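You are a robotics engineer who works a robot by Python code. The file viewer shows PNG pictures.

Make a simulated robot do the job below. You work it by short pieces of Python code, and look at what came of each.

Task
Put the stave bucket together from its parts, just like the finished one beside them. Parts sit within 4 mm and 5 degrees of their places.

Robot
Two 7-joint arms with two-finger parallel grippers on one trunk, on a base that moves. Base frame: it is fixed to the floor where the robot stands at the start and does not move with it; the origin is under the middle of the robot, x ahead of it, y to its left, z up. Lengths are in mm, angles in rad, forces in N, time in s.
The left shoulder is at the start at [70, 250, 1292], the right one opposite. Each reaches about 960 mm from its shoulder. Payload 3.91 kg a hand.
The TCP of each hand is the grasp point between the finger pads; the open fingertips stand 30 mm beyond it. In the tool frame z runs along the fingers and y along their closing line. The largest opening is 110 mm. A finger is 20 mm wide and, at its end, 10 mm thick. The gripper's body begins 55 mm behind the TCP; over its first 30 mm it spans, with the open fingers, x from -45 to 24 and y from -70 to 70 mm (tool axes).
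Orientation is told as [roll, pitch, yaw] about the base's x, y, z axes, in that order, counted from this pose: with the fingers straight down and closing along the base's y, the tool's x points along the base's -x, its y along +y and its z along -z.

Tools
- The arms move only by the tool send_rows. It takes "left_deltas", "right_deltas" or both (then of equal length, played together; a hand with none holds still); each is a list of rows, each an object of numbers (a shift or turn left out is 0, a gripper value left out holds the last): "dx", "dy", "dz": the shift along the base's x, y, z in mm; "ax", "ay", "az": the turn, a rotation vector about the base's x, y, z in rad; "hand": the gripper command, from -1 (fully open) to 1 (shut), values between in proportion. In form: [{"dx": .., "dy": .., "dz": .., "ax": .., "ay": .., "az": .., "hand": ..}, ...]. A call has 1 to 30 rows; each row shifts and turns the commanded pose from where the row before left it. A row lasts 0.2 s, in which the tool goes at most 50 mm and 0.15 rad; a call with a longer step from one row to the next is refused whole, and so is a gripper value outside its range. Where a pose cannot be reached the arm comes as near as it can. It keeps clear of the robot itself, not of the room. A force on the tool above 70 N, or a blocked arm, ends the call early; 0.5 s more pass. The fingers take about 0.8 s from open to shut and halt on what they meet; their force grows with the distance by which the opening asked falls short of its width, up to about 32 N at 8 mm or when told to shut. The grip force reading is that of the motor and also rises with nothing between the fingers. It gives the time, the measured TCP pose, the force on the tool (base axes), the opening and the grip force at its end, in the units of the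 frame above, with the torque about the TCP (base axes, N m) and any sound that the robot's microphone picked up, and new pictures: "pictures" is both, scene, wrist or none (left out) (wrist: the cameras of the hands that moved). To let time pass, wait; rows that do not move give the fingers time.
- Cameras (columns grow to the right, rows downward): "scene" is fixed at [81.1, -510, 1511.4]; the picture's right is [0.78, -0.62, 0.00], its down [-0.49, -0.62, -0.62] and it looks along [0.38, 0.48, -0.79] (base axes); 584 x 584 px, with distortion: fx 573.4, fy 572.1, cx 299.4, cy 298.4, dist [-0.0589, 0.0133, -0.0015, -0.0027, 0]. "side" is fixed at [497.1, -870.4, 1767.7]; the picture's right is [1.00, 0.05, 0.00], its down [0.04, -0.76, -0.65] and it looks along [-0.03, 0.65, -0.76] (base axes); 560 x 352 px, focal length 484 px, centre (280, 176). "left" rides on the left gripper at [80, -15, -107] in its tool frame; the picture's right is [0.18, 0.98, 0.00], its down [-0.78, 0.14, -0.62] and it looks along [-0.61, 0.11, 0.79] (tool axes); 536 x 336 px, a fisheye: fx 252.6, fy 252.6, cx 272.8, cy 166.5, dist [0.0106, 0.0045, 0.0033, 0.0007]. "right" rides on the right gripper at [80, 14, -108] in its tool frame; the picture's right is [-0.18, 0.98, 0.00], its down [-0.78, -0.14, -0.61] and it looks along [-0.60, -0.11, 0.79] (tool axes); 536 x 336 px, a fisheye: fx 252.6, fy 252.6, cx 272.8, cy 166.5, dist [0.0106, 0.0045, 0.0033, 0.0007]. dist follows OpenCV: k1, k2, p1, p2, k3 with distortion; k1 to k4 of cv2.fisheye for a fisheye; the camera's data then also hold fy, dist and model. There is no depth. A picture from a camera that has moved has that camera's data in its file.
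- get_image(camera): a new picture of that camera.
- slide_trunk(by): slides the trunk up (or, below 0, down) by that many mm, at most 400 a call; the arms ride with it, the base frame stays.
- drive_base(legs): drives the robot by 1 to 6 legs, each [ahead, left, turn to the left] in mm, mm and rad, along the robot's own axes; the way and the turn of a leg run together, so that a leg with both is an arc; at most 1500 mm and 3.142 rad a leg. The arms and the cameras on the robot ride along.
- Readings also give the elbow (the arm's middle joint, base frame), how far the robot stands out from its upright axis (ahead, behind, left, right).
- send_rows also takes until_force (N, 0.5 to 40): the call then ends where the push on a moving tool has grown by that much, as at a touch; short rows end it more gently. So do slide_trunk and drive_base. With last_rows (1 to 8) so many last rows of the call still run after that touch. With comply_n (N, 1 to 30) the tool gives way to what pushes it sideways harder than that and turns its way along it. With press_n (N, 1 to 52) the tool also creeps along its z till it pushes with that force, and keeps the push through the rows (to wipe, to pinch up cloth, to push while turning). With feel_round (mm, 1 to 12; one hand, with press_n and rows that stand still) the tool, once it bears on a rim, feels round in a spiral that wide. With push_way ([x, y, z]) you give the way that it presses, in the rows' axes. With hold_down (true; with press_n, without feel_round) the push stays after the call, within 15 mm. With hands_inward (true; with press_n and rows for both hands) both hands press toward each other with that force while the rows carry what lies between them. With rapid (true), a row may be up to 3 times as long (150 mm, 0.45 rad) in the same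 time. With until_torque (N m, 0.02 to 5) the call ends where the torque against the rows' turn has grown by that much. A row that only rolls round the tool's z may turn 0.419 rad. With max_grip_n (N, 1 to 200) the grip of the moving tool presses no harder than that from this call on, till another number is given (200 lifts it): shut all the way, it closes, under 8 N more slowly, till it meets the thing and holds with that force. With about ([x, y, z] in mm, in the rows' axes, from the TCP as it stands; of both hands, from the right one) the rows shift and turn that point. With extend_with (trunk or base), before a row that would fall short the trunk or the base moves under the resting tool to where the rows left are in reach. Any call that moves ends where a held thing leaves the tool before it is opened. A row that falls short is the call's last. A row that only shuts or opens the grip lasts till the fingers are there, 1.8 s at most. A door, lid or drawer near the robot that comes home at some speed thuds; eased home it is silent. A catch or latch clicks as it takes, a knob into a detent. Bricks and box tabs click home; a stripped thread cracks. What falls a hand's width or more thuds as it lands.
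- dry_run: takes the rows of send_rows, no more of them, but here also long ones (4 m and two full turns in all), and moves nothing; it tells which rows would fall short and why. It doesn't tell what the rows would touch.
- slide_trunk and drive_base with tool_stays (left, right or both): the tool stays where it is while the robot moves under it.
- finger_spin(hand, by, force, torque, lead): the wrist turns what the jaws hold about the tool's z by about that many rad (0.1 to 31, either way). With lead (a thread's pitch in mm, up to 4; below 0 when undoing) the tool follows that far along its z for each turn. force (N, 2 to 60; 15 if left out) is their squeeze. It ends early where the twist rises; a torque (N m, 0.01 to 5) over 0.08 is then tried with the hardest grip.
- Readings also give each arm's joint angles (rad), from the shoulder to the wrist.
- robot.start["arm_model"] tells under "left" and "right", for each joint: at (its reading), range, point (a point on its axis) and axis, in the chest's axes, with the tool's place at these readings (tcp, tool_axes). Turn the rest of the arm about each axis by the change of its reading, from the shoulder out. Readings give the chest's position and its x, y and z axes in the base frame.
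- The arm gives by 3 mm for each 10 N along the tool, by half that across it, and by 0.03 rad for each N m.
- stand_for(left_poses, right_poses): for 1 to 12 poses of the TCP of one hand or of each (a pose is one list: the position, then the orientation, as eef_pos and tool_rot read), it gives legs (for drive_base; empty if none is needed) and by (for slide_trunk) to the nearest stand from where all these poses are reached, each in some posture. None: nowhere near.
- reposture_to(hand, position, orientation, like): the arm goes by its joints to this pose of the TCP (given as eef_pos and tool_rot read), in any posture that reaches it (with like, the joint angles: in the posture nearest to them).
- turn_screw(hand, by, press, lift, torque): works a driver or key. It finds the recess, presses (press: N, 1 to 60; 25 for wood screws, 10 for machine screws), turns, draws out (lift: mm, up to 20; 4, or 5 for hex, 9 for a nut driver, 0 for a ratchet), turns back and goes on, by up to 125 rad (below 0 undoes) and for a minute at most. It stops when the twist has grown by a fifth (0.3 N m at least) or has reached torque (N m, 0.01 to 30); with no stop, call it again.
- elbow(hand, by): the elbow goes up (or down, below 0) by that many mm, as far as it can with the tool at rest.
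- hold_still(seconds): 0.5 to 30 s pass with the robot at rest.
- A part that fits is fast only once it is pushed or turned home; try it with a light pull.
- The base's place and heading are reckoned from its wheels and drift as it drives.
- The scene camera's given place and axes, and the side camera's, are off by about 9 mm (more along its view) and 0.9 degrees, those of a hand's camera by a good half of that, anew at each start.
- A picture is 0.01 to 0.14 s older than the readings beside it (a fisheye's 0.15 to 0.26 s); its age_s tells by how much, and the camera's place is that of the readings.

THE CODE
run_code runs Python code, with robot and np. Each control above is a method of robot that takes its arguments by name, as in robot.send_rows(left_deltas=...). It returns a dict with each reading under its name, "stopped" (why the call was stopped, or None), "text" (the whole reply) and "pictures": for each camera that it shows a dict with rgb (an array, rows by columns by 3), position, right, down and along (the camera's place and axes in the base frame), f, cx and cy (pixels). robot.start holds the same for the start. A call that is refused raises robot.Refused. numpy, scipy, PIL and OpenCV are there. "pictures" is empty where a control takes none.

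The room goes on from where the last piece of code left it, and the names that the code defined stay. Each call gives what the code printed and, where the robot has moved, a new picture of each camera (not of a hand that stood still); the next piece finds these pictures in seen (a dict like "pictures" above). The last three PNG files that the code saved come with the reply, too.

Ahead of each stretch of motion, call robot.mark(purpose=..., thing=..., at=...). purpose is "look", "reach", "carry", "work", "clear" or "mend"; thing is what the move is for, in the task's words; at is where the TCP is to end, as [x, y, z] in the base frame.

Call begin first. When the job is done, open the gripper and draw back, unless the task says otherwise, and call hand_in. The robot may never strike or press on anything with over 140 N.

Request:
begin()

```text
The code runs in /workdir/runs/start0.
clock: 0.0
left_eef_pos: [500.6, 13.1, 926.1]
left_tool_rot: [0.003, 0.004, -0.001]
left_force: [0.0, 0.1, -0.6]
left_wrist_torque: [-0.03, 0.0, 0.02]
left_gripper_width: 109.9
left_gripper_force: 0.1
left_joint angles: [0.611, 0.159, -0.866, 1.766, 0.614, -2.011, 1.014]
left_elbow: [310.6, 299.3, 972.5]
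right_eef_pos: [412.8, -420.8, 1054.3]
right_tool_rot: [0.0, 0.0, 0.0]
right_force: [0.5, 0.0, -0.5]
right_wrist_torque: [-0.01, 0.02, 0.0]
right_gripper_width: 110.1
right_gripper_force: 0.2
right_joint angles: [0.393, 1.401, -0.449, 2.206, -1.728, 1.621, -2.442]
right_elbow: [116.8, -643.7, 1228.9]
trunk travel left (down, up): [-727.0, 213.0]
robot x, y, heading: [-1.6, -2.5, 0.001]
stands out: [556.0, 290.0, 371.0, 723.0]
chest position: [1.4, -1.9, 1292.1]
chest axes: [[1.0, 0.0, -0.0014], [0.0, 1.0, 0.0008], [0.0014, -0.0008, 1.0]]
at 0 s; pictures: scene, right, left, side
```

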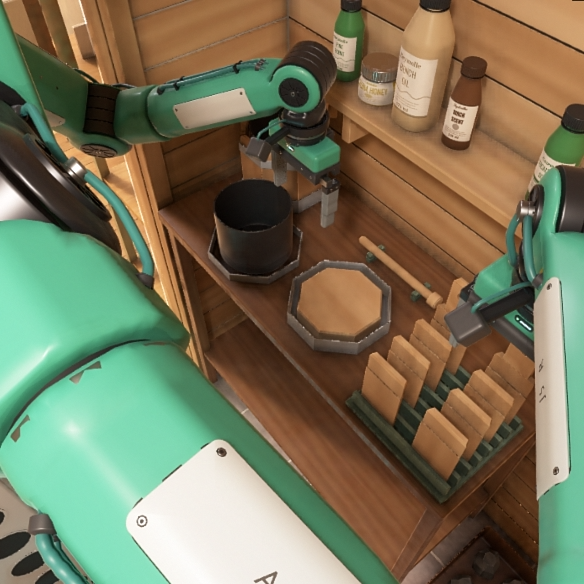

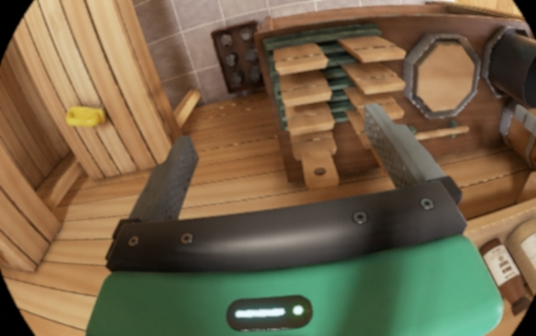

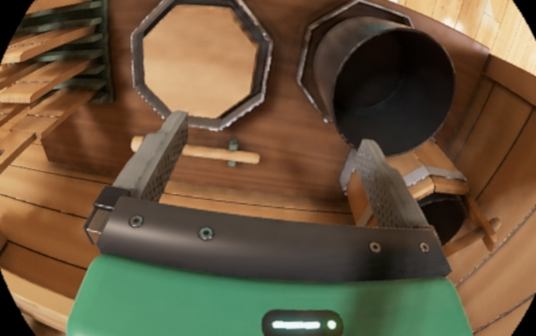

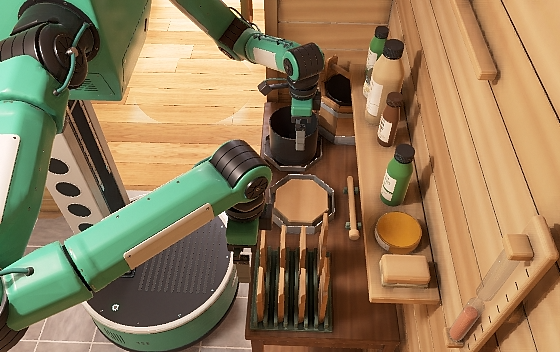

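```python
import cv2, numpy as np, json
from PIL import Image
print(robot.start.keys())
for k,v in robot.start['pictures'].items():
    print(k,{a:(b if a!='rgb' else b.shape) for a,b in v.items()})
print(robot.start['arm_model'])
def save(img,name,box=None,s=3):
    if box is not None:
        x0,y0,x1,y1=box
        img=img[y0:y1,x0:x1]
    im=cv2.resize(img,None,fx=s,fy=s,interpolation=cv2.INTER_CUBIC)
    Image.fromarray(im).save(name)
P0=robot.start['pictures']
save(P0['scene']['rgb'],'a.png',(180,90,560,520),3)
save(P0['side']['rgb'],'b.png',(220,30,450,350),4)
save(P0['left']['rgb'],'c.png',None,3)
```

```text
dict_keys(['stopped', 'text', 'clock', 'left_eef_pos', 'left_tool_rot', 'left_force', 'left_wrist_torque', 'left_gripper_width', 'left_gripper_force', 'left_joint angles', 'left_elbow', 'right_eef_pos', 'right_tool_rot', 'right_force', 'right_wrist_torque', 'right_gripper_width', 'right_gripper_force', 'right_joint angles', 'right_elbow', 'trunk travel left (down, up)', 'robot x, y, heading', 'stands out', 'chest position', 'chest axes', 'pictures', 'arm_model'])
scene {'position': array([  81.1, -510. , 1511.4]), 'right': array([ 0.7848, -0.6197,  0.    ]), 'down': array([-0.4882, -0.6182, -0.616 ]), 'along': array([ 0.3817,  0.4835, -0.7877]), 'f': 573.4, 'cx': 299.4, 'cy': 298.4, 'fy': 572.1, 'dist': array([-0.0589,  0.0133, -0.0015, -0.0027,  0.    ]), 'model': 'radial', 'age_s': 0.02, 'rgb': (584, 584, 3)}
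right {'position': array([ 331.3, -405.6, 1161.9]), 'right': array([0.1792, 0.9838, 0.001 ]), 'down': array([ 0.7747, -0.1417,  0.6163]), 'along': array([ 0.6064, -0.1096, -0.7876]), 'f': 252.6, 'cx': 272.8, 'cy': 166.5, 'fy': 252.6, 'dist': array([0.0106, 0.0045, 0.0033, 0.0007]), 'model': 'fisheye', 'age_s': 0.181, 'rgb': (336, 536, 3)}
left {'position': array([ 421.1,   -1.8, 1034. ]), 'right': array([-0.1792,  0.9838,  0.0017]), 'down': array([0.7764, 0.1404, 0.6143]), 'along': array([ 0.6042,  0.1115, -0.789 ]), 'f': 252.6, 'cx': 272.8, 'cy': 166.5, 'fy': 252.6, 'dist': array([0.0106, 0.0045, 0.0033, 0.0007]), 'model': 'fisheye', 'age_s': 0.176, 'rgb': (336, 536, 3)}
side {'position': array([ 497.1, -870.4, 1767.7]), 'right': array([0.9988, 0.0486, 0.    ]), 'down': array([ 0.0371, -0.7625, -0.6459]), 'along': array([-0.0314,  0.6451, -0.7634]), 'f': 483.6, 'cx': 280.0, 'cy': 176.0, 'age_s': 0.038, 'rgb': (352, 560, 3)}
{'left': {'at': [0.61121, 0.1597, -0.86568, 1.7668, 0.61366, -2.01027, 1.01456], 'range': [[-1.15192, 2.96706], [-0.40143, 2.56563], [-2.56563, 2.56563], [0.03491, 2.51327], [-2.86234, 2.86234], [-2.00713, 2.00713], [-3.00197, 3.00197]], 'point': [[68.2, 175.5, -1.0], [68.2, 251.1, -1.0], [136.3, 270.1, -98.0], [307.3, 299.4, -318.7], [377.3, 208.6, -283.0], [497.5, 15.3, -175.7], [497.6, 15.3, -230.7]], 'axis': [[0.0, -1.0, 0.0008], [0.8181, 0.0005, 0.5751], [-0.5677, -0.1584, 0.8078], [-0.5638, -0.6402, -0.5217], [-0.4777, 0.7681, -0.4263], [-0.8489, -0.5285, -0.001], [-0.0013, 0.0003, 1.0]], 'slides': [False, False, False, False, False, False, False], 'tcp': [497.8, 15.3, -365.7], 'tool_axes': [[-1.0, -0.0006, -0.0013], [-0.0006, 1.0, -0.0003], [0.0013, -0.0003, -1.0]]}, 'right': {'at': [0.3927, 1.40167, -0.44872, 2.20557, -1.72735, 1.62211, -2.44154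], 'range': [[-1.15192, 2.96706], [-0.40143, 2.56563], [-2.56563, 2.56563], [0.03491, 2.51327], [-2.86234, 2.86234], [-2.00713, 2.00713], [-3.00197, 3.00197]], 'point': [[68.2, -173.3, -0.7], [68.2, -248.9, -0.6], [75.9, -367.3, -19.2], [113.9, -641.8, -63.5], [217.2, -580.7, -60.3], [409.4, -418.8, -47.2], [409.5, -418.9, -102.2]], 'axis': [[0.0, -1.0, 0.0008], [-0.9234, -0.0003, -0.3839], [0.0646, -0.9859, -0.1546], [0.0596, -0.1508, 0.9868], [0.7638, 0.6434, 0.0522], [-0.6441, 0.7649, -0.0022], [0.002, -0.0011, -1.0]], 'slides': [False, False, False, False, False, False, False], 'tcp': [409.8, -419.0, -237.2], 'tool_axes': [[-1.0, 0.0001, -0.002], [0.0001, 1.0, -0.0011], [0.002, -0.0011, -1.0]]}}
at 0 s; pictures: a.png, b.png, c.png
```

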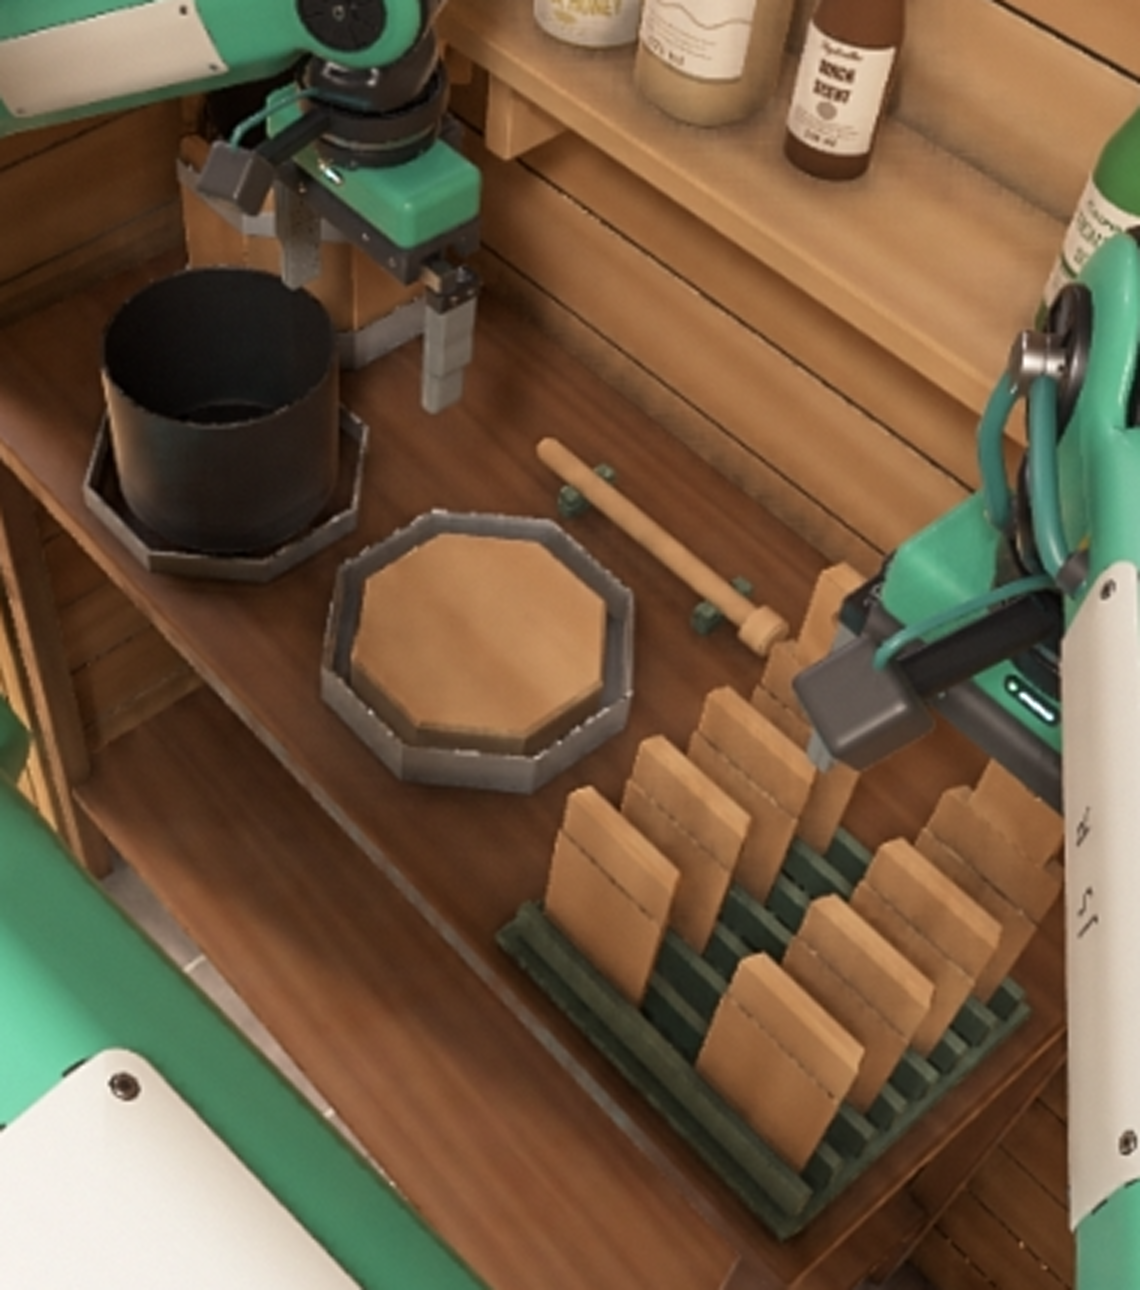

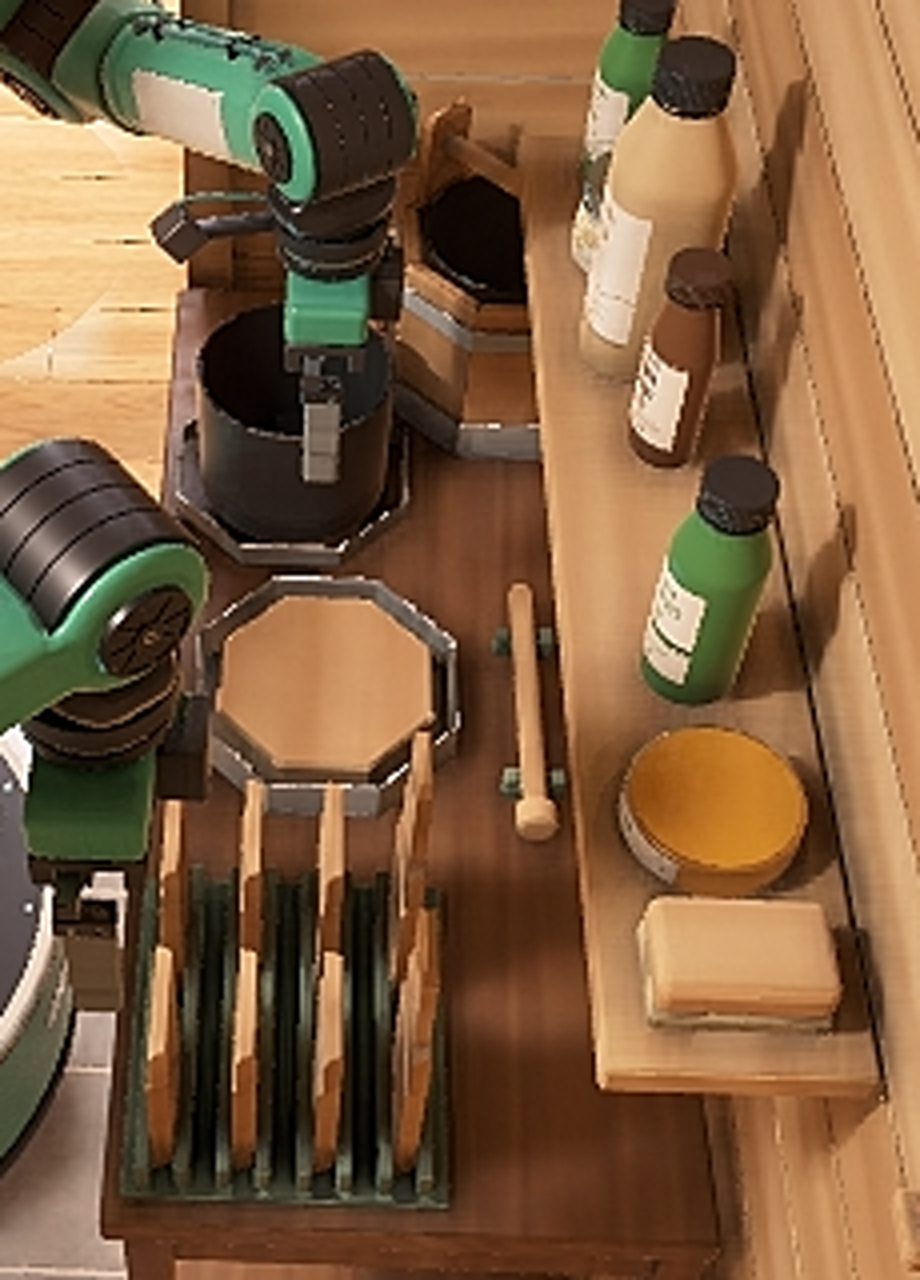

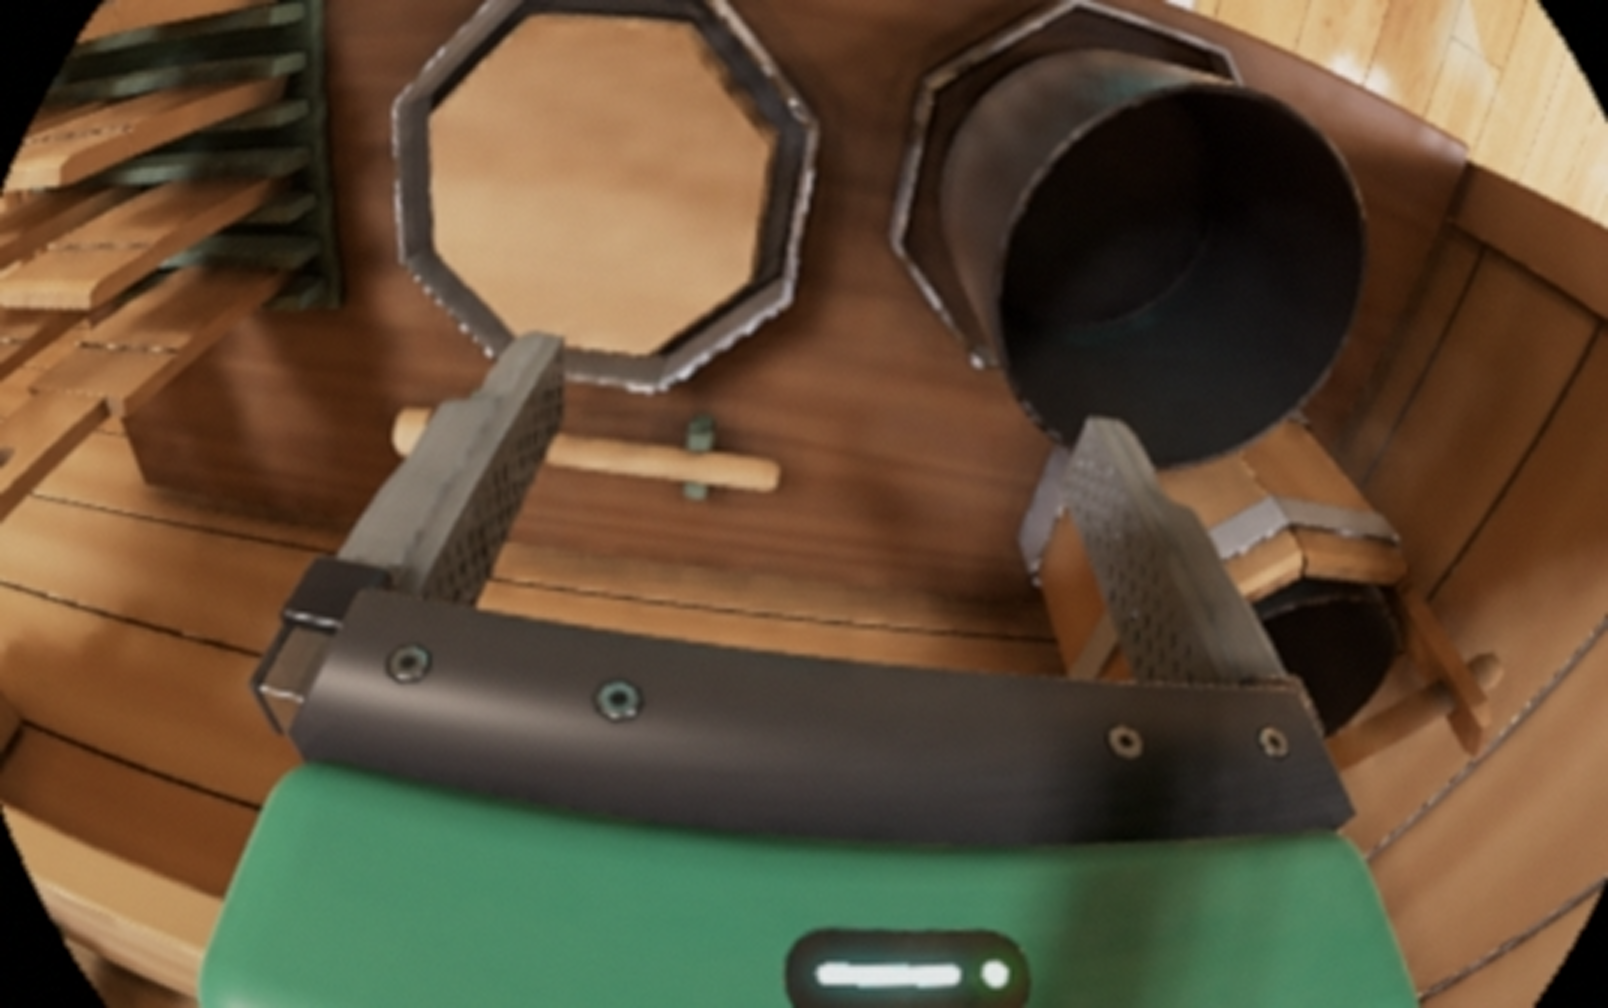

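```python
save(P0['right']['rgb'],'a.png',(230,0,536,230),5)
save(P0['side']['rgb'],'b.png',(290,40,380,170),10)
save(P0['left']['rgb'],'c.png',(320,100,520,280),7)
```

```text
at 0 s; pictures: a.png, b.png, c.png
```

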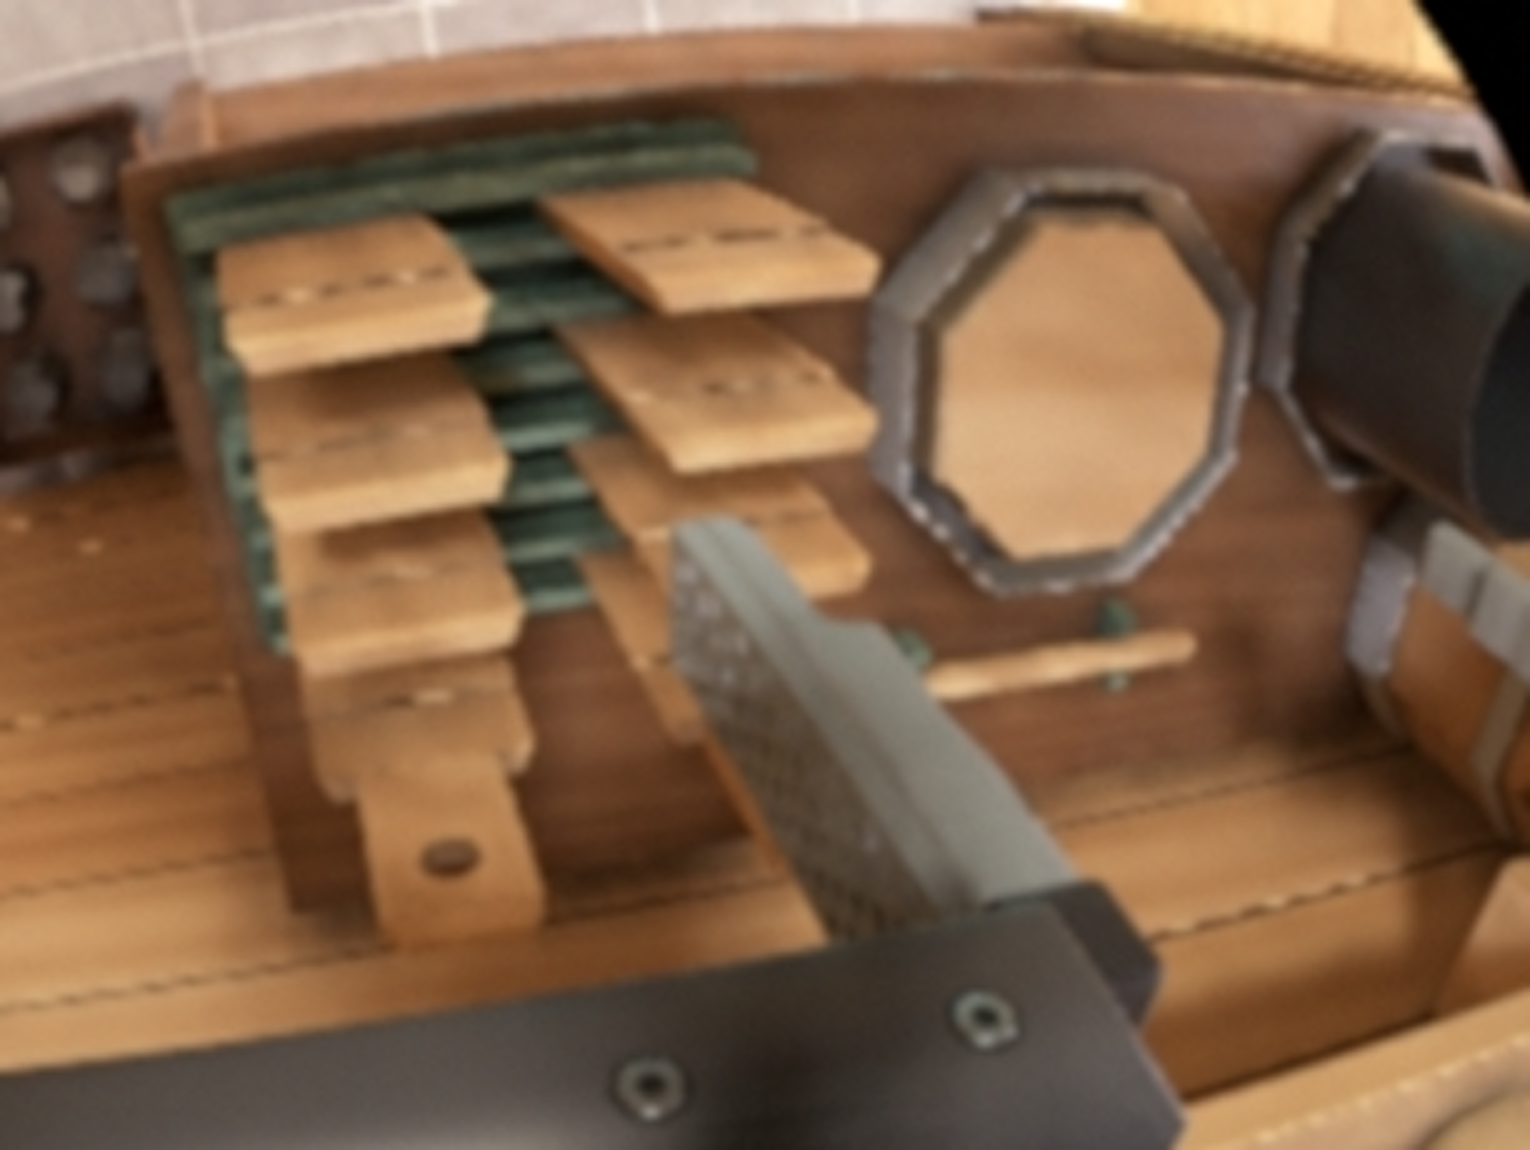

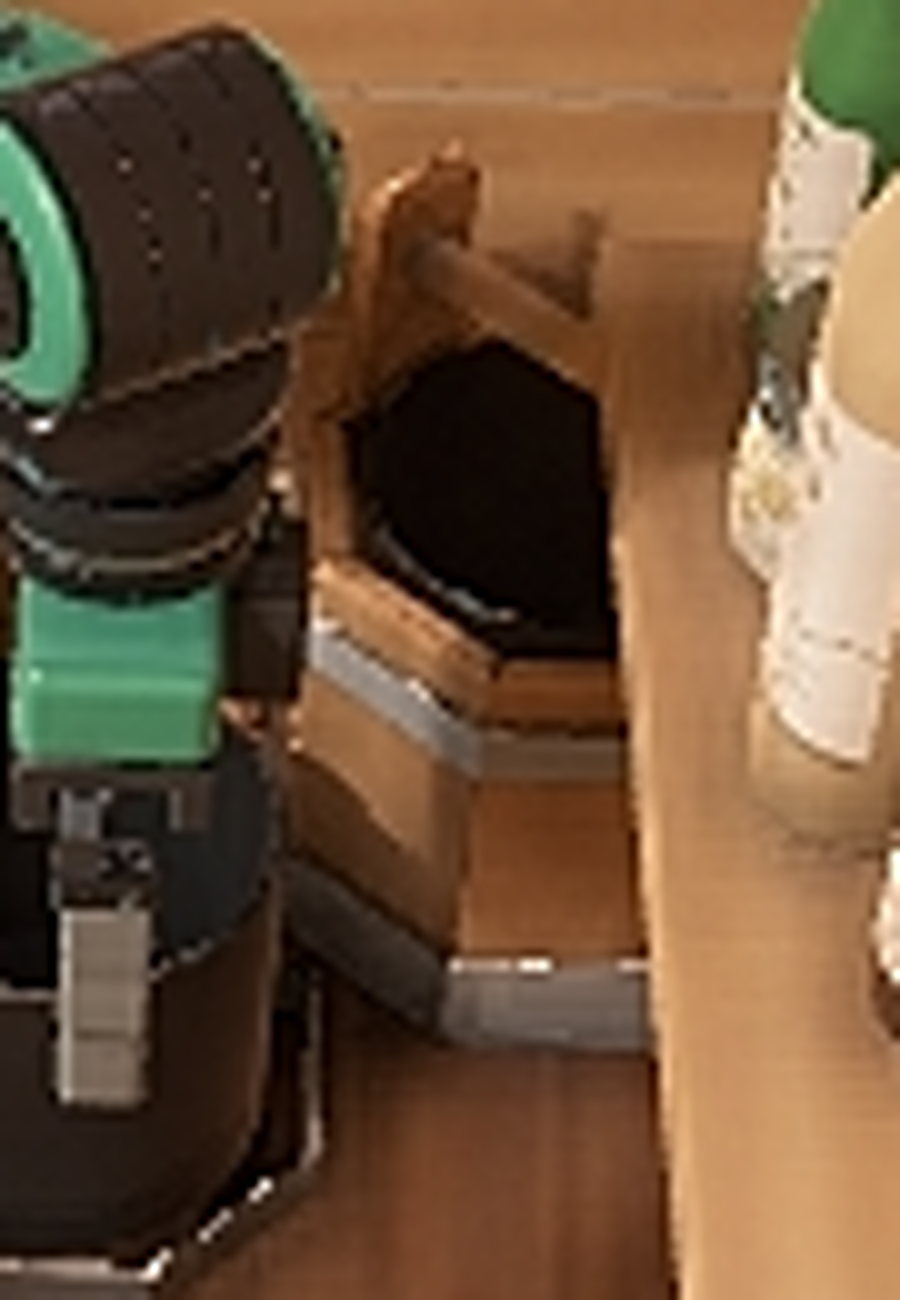

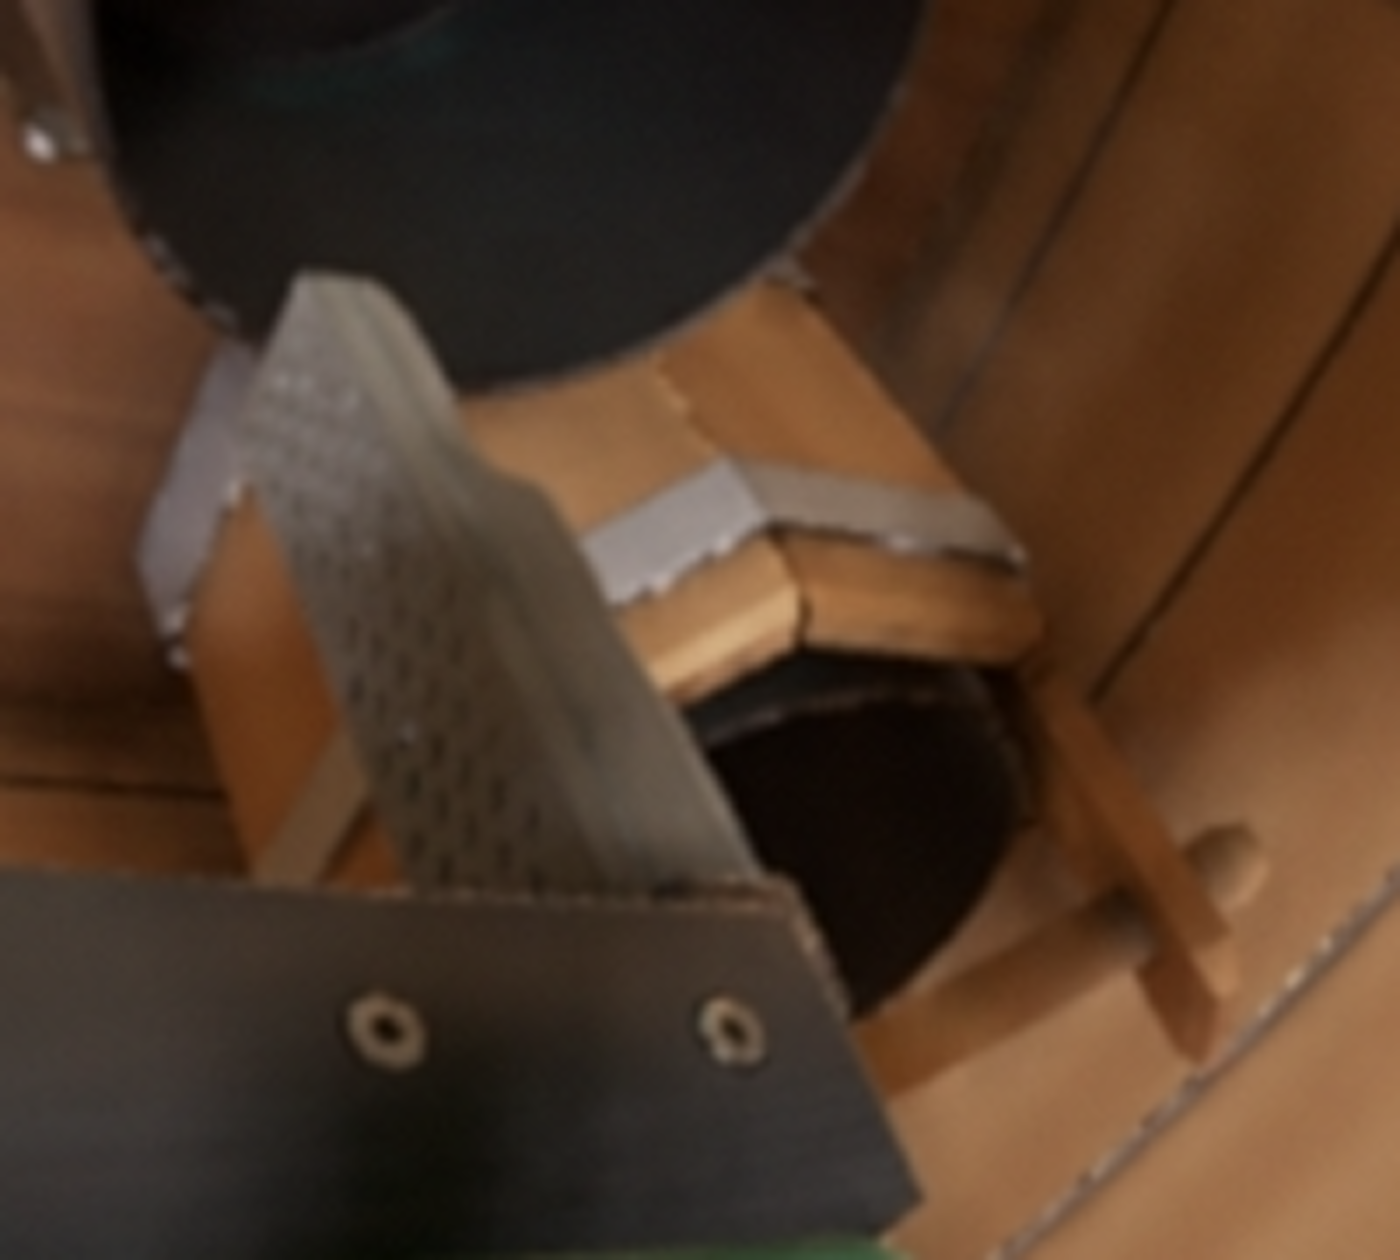

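```python
from scipy.spatial.transform import Rotation as Rot
from scipy.optimize import least_squares
def camR(c): return np.array([c['right'],c['down'],c['along']],float)
def proj(c,X):
    X=np.atleast_2d(np.array(X,float))
    p=(X-c['position'])@camR(c).T
    fx=c['f'];fy=c.get('fy',fx)
    m=c.get('model')
    if m=='fisheye':
        r=np.hypot(p[:,0],p[:,1]);th=np.arctan2(r,p[:,2]);k=c['dist']
        td=th*(1+k[0]*th**2+k[1]*th**4+k[2]*th**6+k[3]*th**8)
        x=td*p[:,0]/np.maximum(r,1e-9);y=td*p[:,1]/np.maximum(r,1e-9)
    else:
        x=p[:,0]/p[:,2];y=p[:,1]/p[:,2]
        if m=='radial':
            k1,k2,p1,p2,k3=c['dist'];r2=x*x+y*y
            g=1+k1*r2+k2*r2**2+k3*r2**3
            x,y=x*g+2*p1*x*y+p2*(r2+2*x*x),y*g+p1*(r2+2*y*y)+2*p2*x*y
    return np.c_[fx*x+c['cx'],fy*y+c['cy']]
def ray(c,uv):
    uv=np.atleast_2d(np.array(uv,float))
    fx=c['f'];fy=c.get('fy',fx)
    x=(uv[:,0]-c['cx'])/fx;y=(uv[:,1]-c['cy'])/fy
    m=c.get('model')
    if m=='fisheye':
        td=np.hypot(x,y);th=td.copy();k=c['dist']
        for _ in range(20): th=td/(1+k[0]*th**2+k[1]*th**4+k[2]*th**6+k[3]*th**8)
        d=np.c_[np.sin(th)*x/np.maximum(td,1e-9),np.sin(th)*y/np.maximum(td,1e-9),np.cos(th)]
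    else:
        if m=='radial':
            k1,k2,p1,p2,k3=c['dist'];x0,y0=x.copy(),y.copy()
            for _ in range(20):
                r2=x*x+y*y;g=1+k1*r2+k2*r2**2+k3*r2**3
                x,y=(x0-(2*p1*x*y+p2*(r2+2*x*x)))/g,(y0-(p1*(r2+2*y*y)+2*p2*x*y))/g
        d=np.c_[x,y,np.ones_like(x)]
    d=d@np.linalg.inv(camR(c)).T
    return d/np.linalg.norm(d,axis=1)[:,None]
def onz(c,uv,z):
    d=ray(c,uv);t=(z-c['position'][2])/d[:,2]
    return c['position']+d*t[:,None]
def tri(obs):
    A=np.zeros((3,3));b=np.zeros(3)
    for c,uv in obs:
        d=ray(c,uv)[0];M=np.eye(3)-np.outer(d,d);A+=M;b+=M@c['position']
    X=np.linalg.solve(A,b)
    return X,[np.round(proj(c,X)[0]-uv,1) for c,uv in obs]
def zoom(c,name,box,s=8,pts=None,lines=None,grid=10,gamma=1.0):
    img=c['rgb'] if isinstance(c,dict) else c
    x0,y0,x1,y1=box
    im=cv2.resize(np.ascontiguousarray(img[y0:y1,x0:x1]),None,fx=s,fy=s,interpolation=cv2.INTER_CUBIC)
    if gamma!=1.0: im=(255*(im/255.)**gamma).astype(np.uint8)
    f=lambda p:(int(round((p[0]-x0+.5)*s-.5)),int(round((p[1]-y0+.5)*s-.5)))
    if grid:
        for u in range((x0//grid+1)*grid,x1,grid):
            a=f((u,y0))[0];cv2.line(im,(a,0),(a,8),(255,255,0),1);cv2.putText(im,str(u),(a-12,20),0,0.4,(255,255,0),1)
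        for v in range((y0//grid+1)*grid,y1,grid):
            a=f((x0,v))[1];cv2.line(im,(0,a),(8,a),(255,255,0),1);cv2.putText(im,str(v),(10,a+4),0,0.4,(255,255,0),1)
    if lines is not None:
        for L in lines:
            cv2.polylines(im,[np.array([f(p) for p in L],np.int32)],False,(0,255,255),1,cv2.LINE_AA)
    if pts is not None:
        for p in pts: cv2.circle(im,f(p),3,(0,255,0),1)
    Image.fromarray(im).save(name)
np.set_printoptions(precision=2,suppress=True,linewidth=150)
zoom(P0['scene'],'a.png',(280,250,400,360),10)
zoom(P0['side'],'b.png',(260,165,370,245),10)
zoom(P0['left'],'c.png',(120,0,290,140),8)
```

```text
at 0 s; pictures: a.png, b.png, c.png
```

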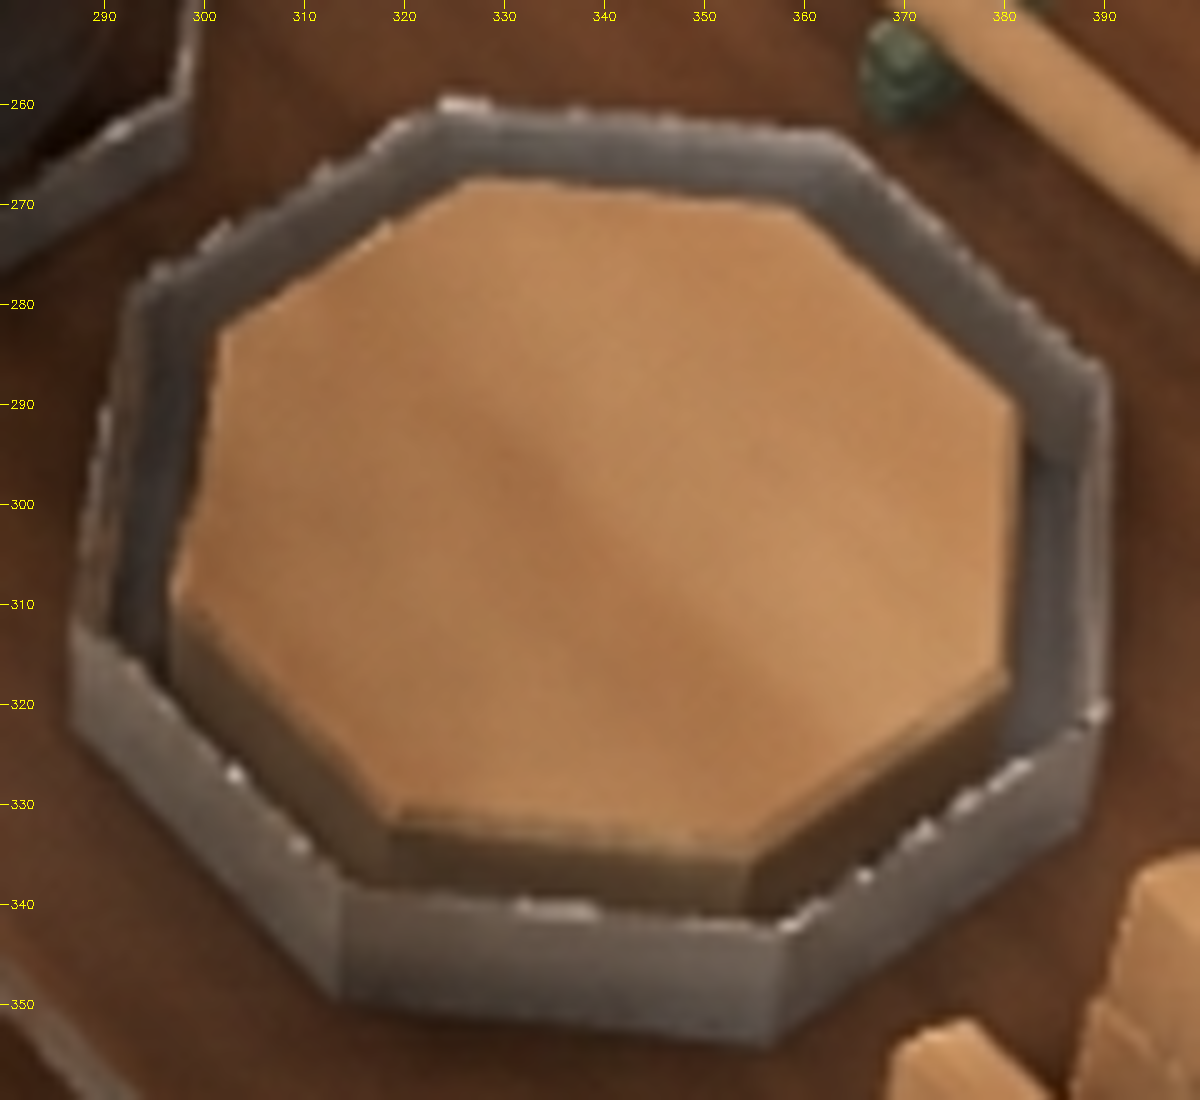

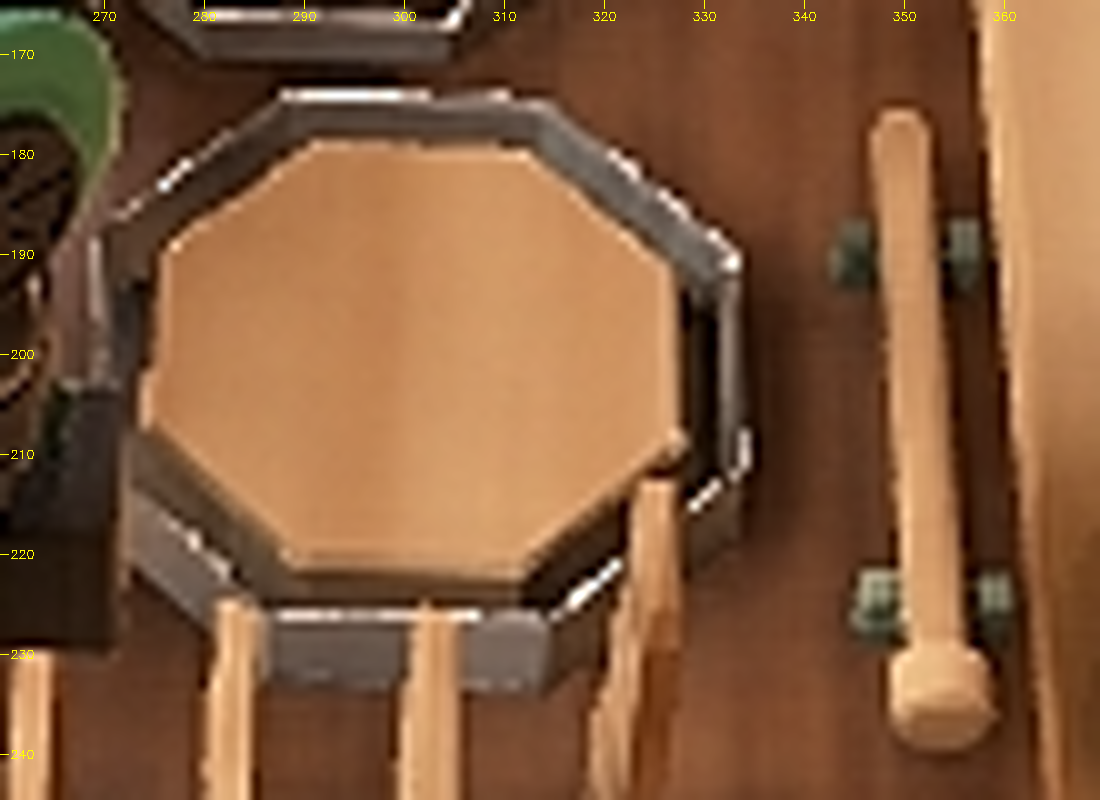

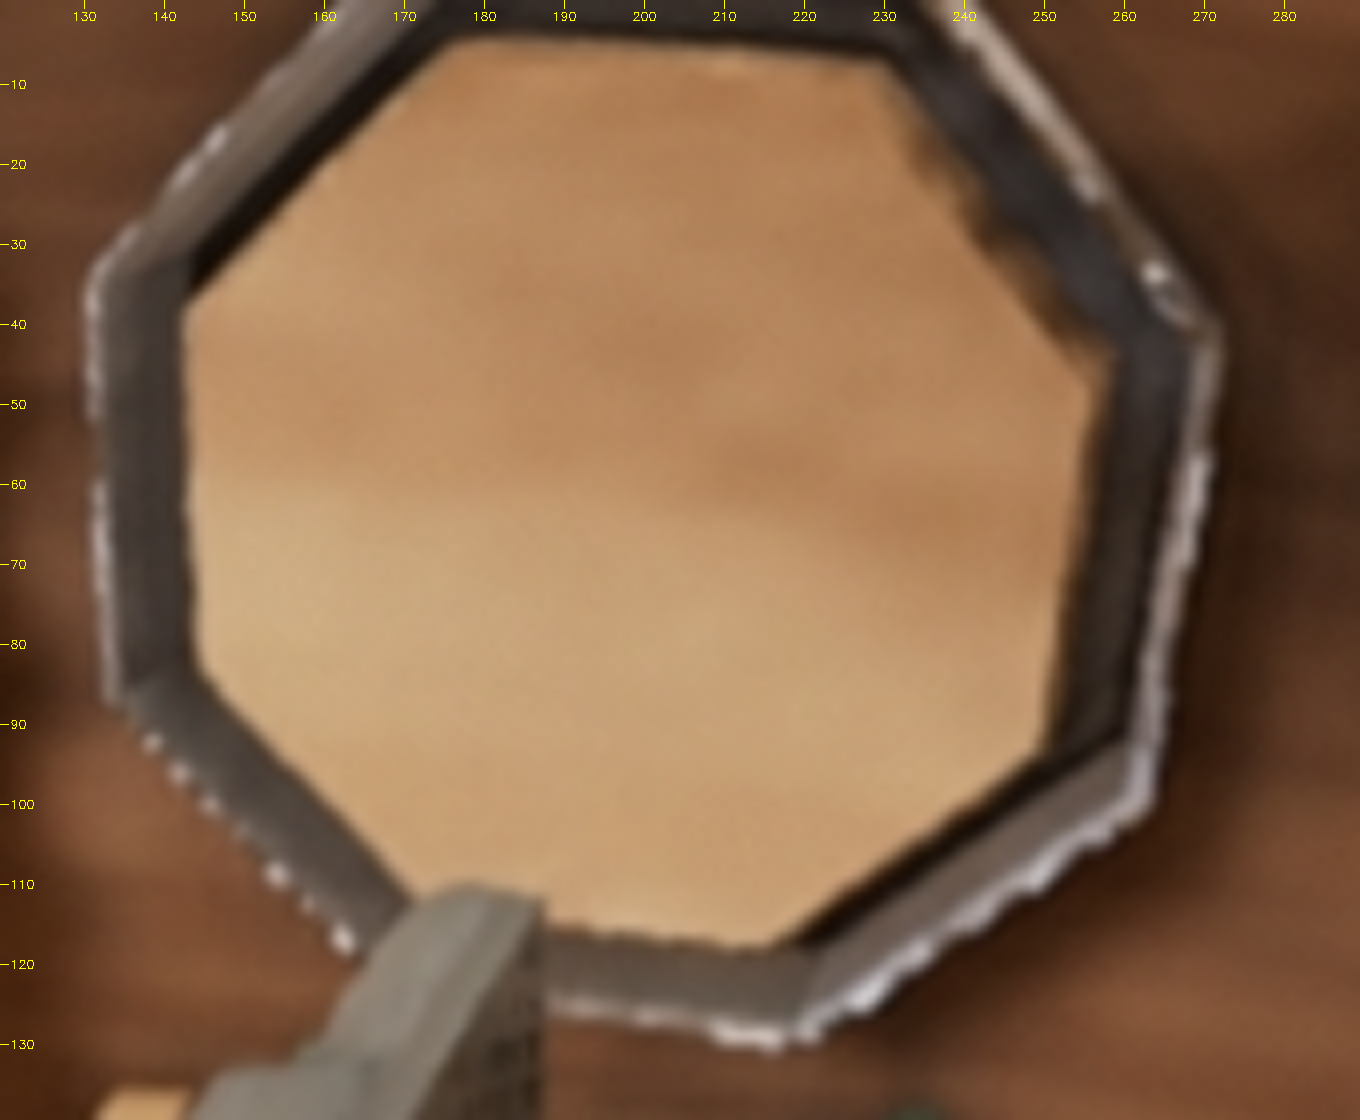

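```python
sc=[(326.5,267.0),(359,270),(381.5,290),(380,317.5),(355,334.5),(319,331),(296.7,309.5),(301.7,282.8)]
sd=[(291,178.7),(312.5,179.5),(327,191.3),(327.7,208.5),(311.5,222),(289,221.2),(273.7,206.5),(275.7,189.5)]
lf=[(176,4.5),(230.5,7.6),(258.3,45),(250.1,93.3),(216.4,118.3),(144.1,82),(142.4,38.5)]
for z in (720,740,760):
    print(z)
    for n,u in (('scene',sc),('side',sd),('left',lf)):
        X=onz(P0[n],u,z); print(n,X[:,:2].mean(0)); print(X[:,:2].T)
zoom(P0['right'],'a.png',(395,25,495,125),10)
zoom(P0['scene'],'b.png',(340,270,540,510),6)
zoom(P0['side'],'c.png',(240,200,345,340),9)
```

```text
720
scene [518.85 -70.12]
[[ 548.93  590.87  590.83  547.1   490.01  447.31  445.86  489.88]
 [   2.35  -39.99  -99.82 -142.46 -142.22  -99.33  -40.54    1.04]]
side [515.26 -65.03]
[[ 485.54  546.21  586.46  587.5   544.34  485.23  442.3   444.49]
 [   6.52    6.53  -34.02  -92.96 -139.06 -139.38  -93.34  -34.55]]
left [504.53 -78.66]
[[ 440.37  439.28  480.8   546.62  591.17  547.56  485.88]
 [-115.51  -48.08   -8.27   -8.79  -50.84 -159.02 -160.14]]
740
scene [507.79 -81.24]
[[ 537.1   577.99  577.95  535.33  479.67  438.05  436.65  479.55]
 [ -10.59  -51.87 -110.19 -151.74 -151.52 -109.71  -52.4   -11.87]]
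side [514.91 -80.41]
[[ 485.76  545.27  584.75  585.78  543.44  485.45  443.34  445.5 ]
 [ -10.22  -10.21  -49.99 -107.8  -153.02 -153.34 -108.17  -50.51]]
left [499.21 -73.77]
[[ 439.15  438.12  477.    538.62  580.34  539.5   481.76]
 [-108.27  -45.13   -7.86   -8.34  -47.71 -149.01 -150.05]]
760
scene [496.72 -92.35]
[[ 525.28  565.11  565.07  523.55  469.34  428.8   427.43  469.22]
 [ -23.54  -63.75 -120.56 -161.03 -160.81 -120.08  -64.27  -24.79]]
side [514.56 -95.78]
[[ 485.98  544.33  583.04  584.05  542.54  485.68  444.39  446.5 ]
 [ -26.96  -26.95  -65.95 -122.64 -166.98 -167.29 -123.01  -66.47]]
left [493.9  -68.87]
[[ 437.92  436.96  473.2   530.63  569.51  531.45  477.63]
 [-101.03  -42.18   -7.44   -7.9   -44.59 -138.99 -139.97]]
at 0 s; pictures: a.png, b.png, c.png
```

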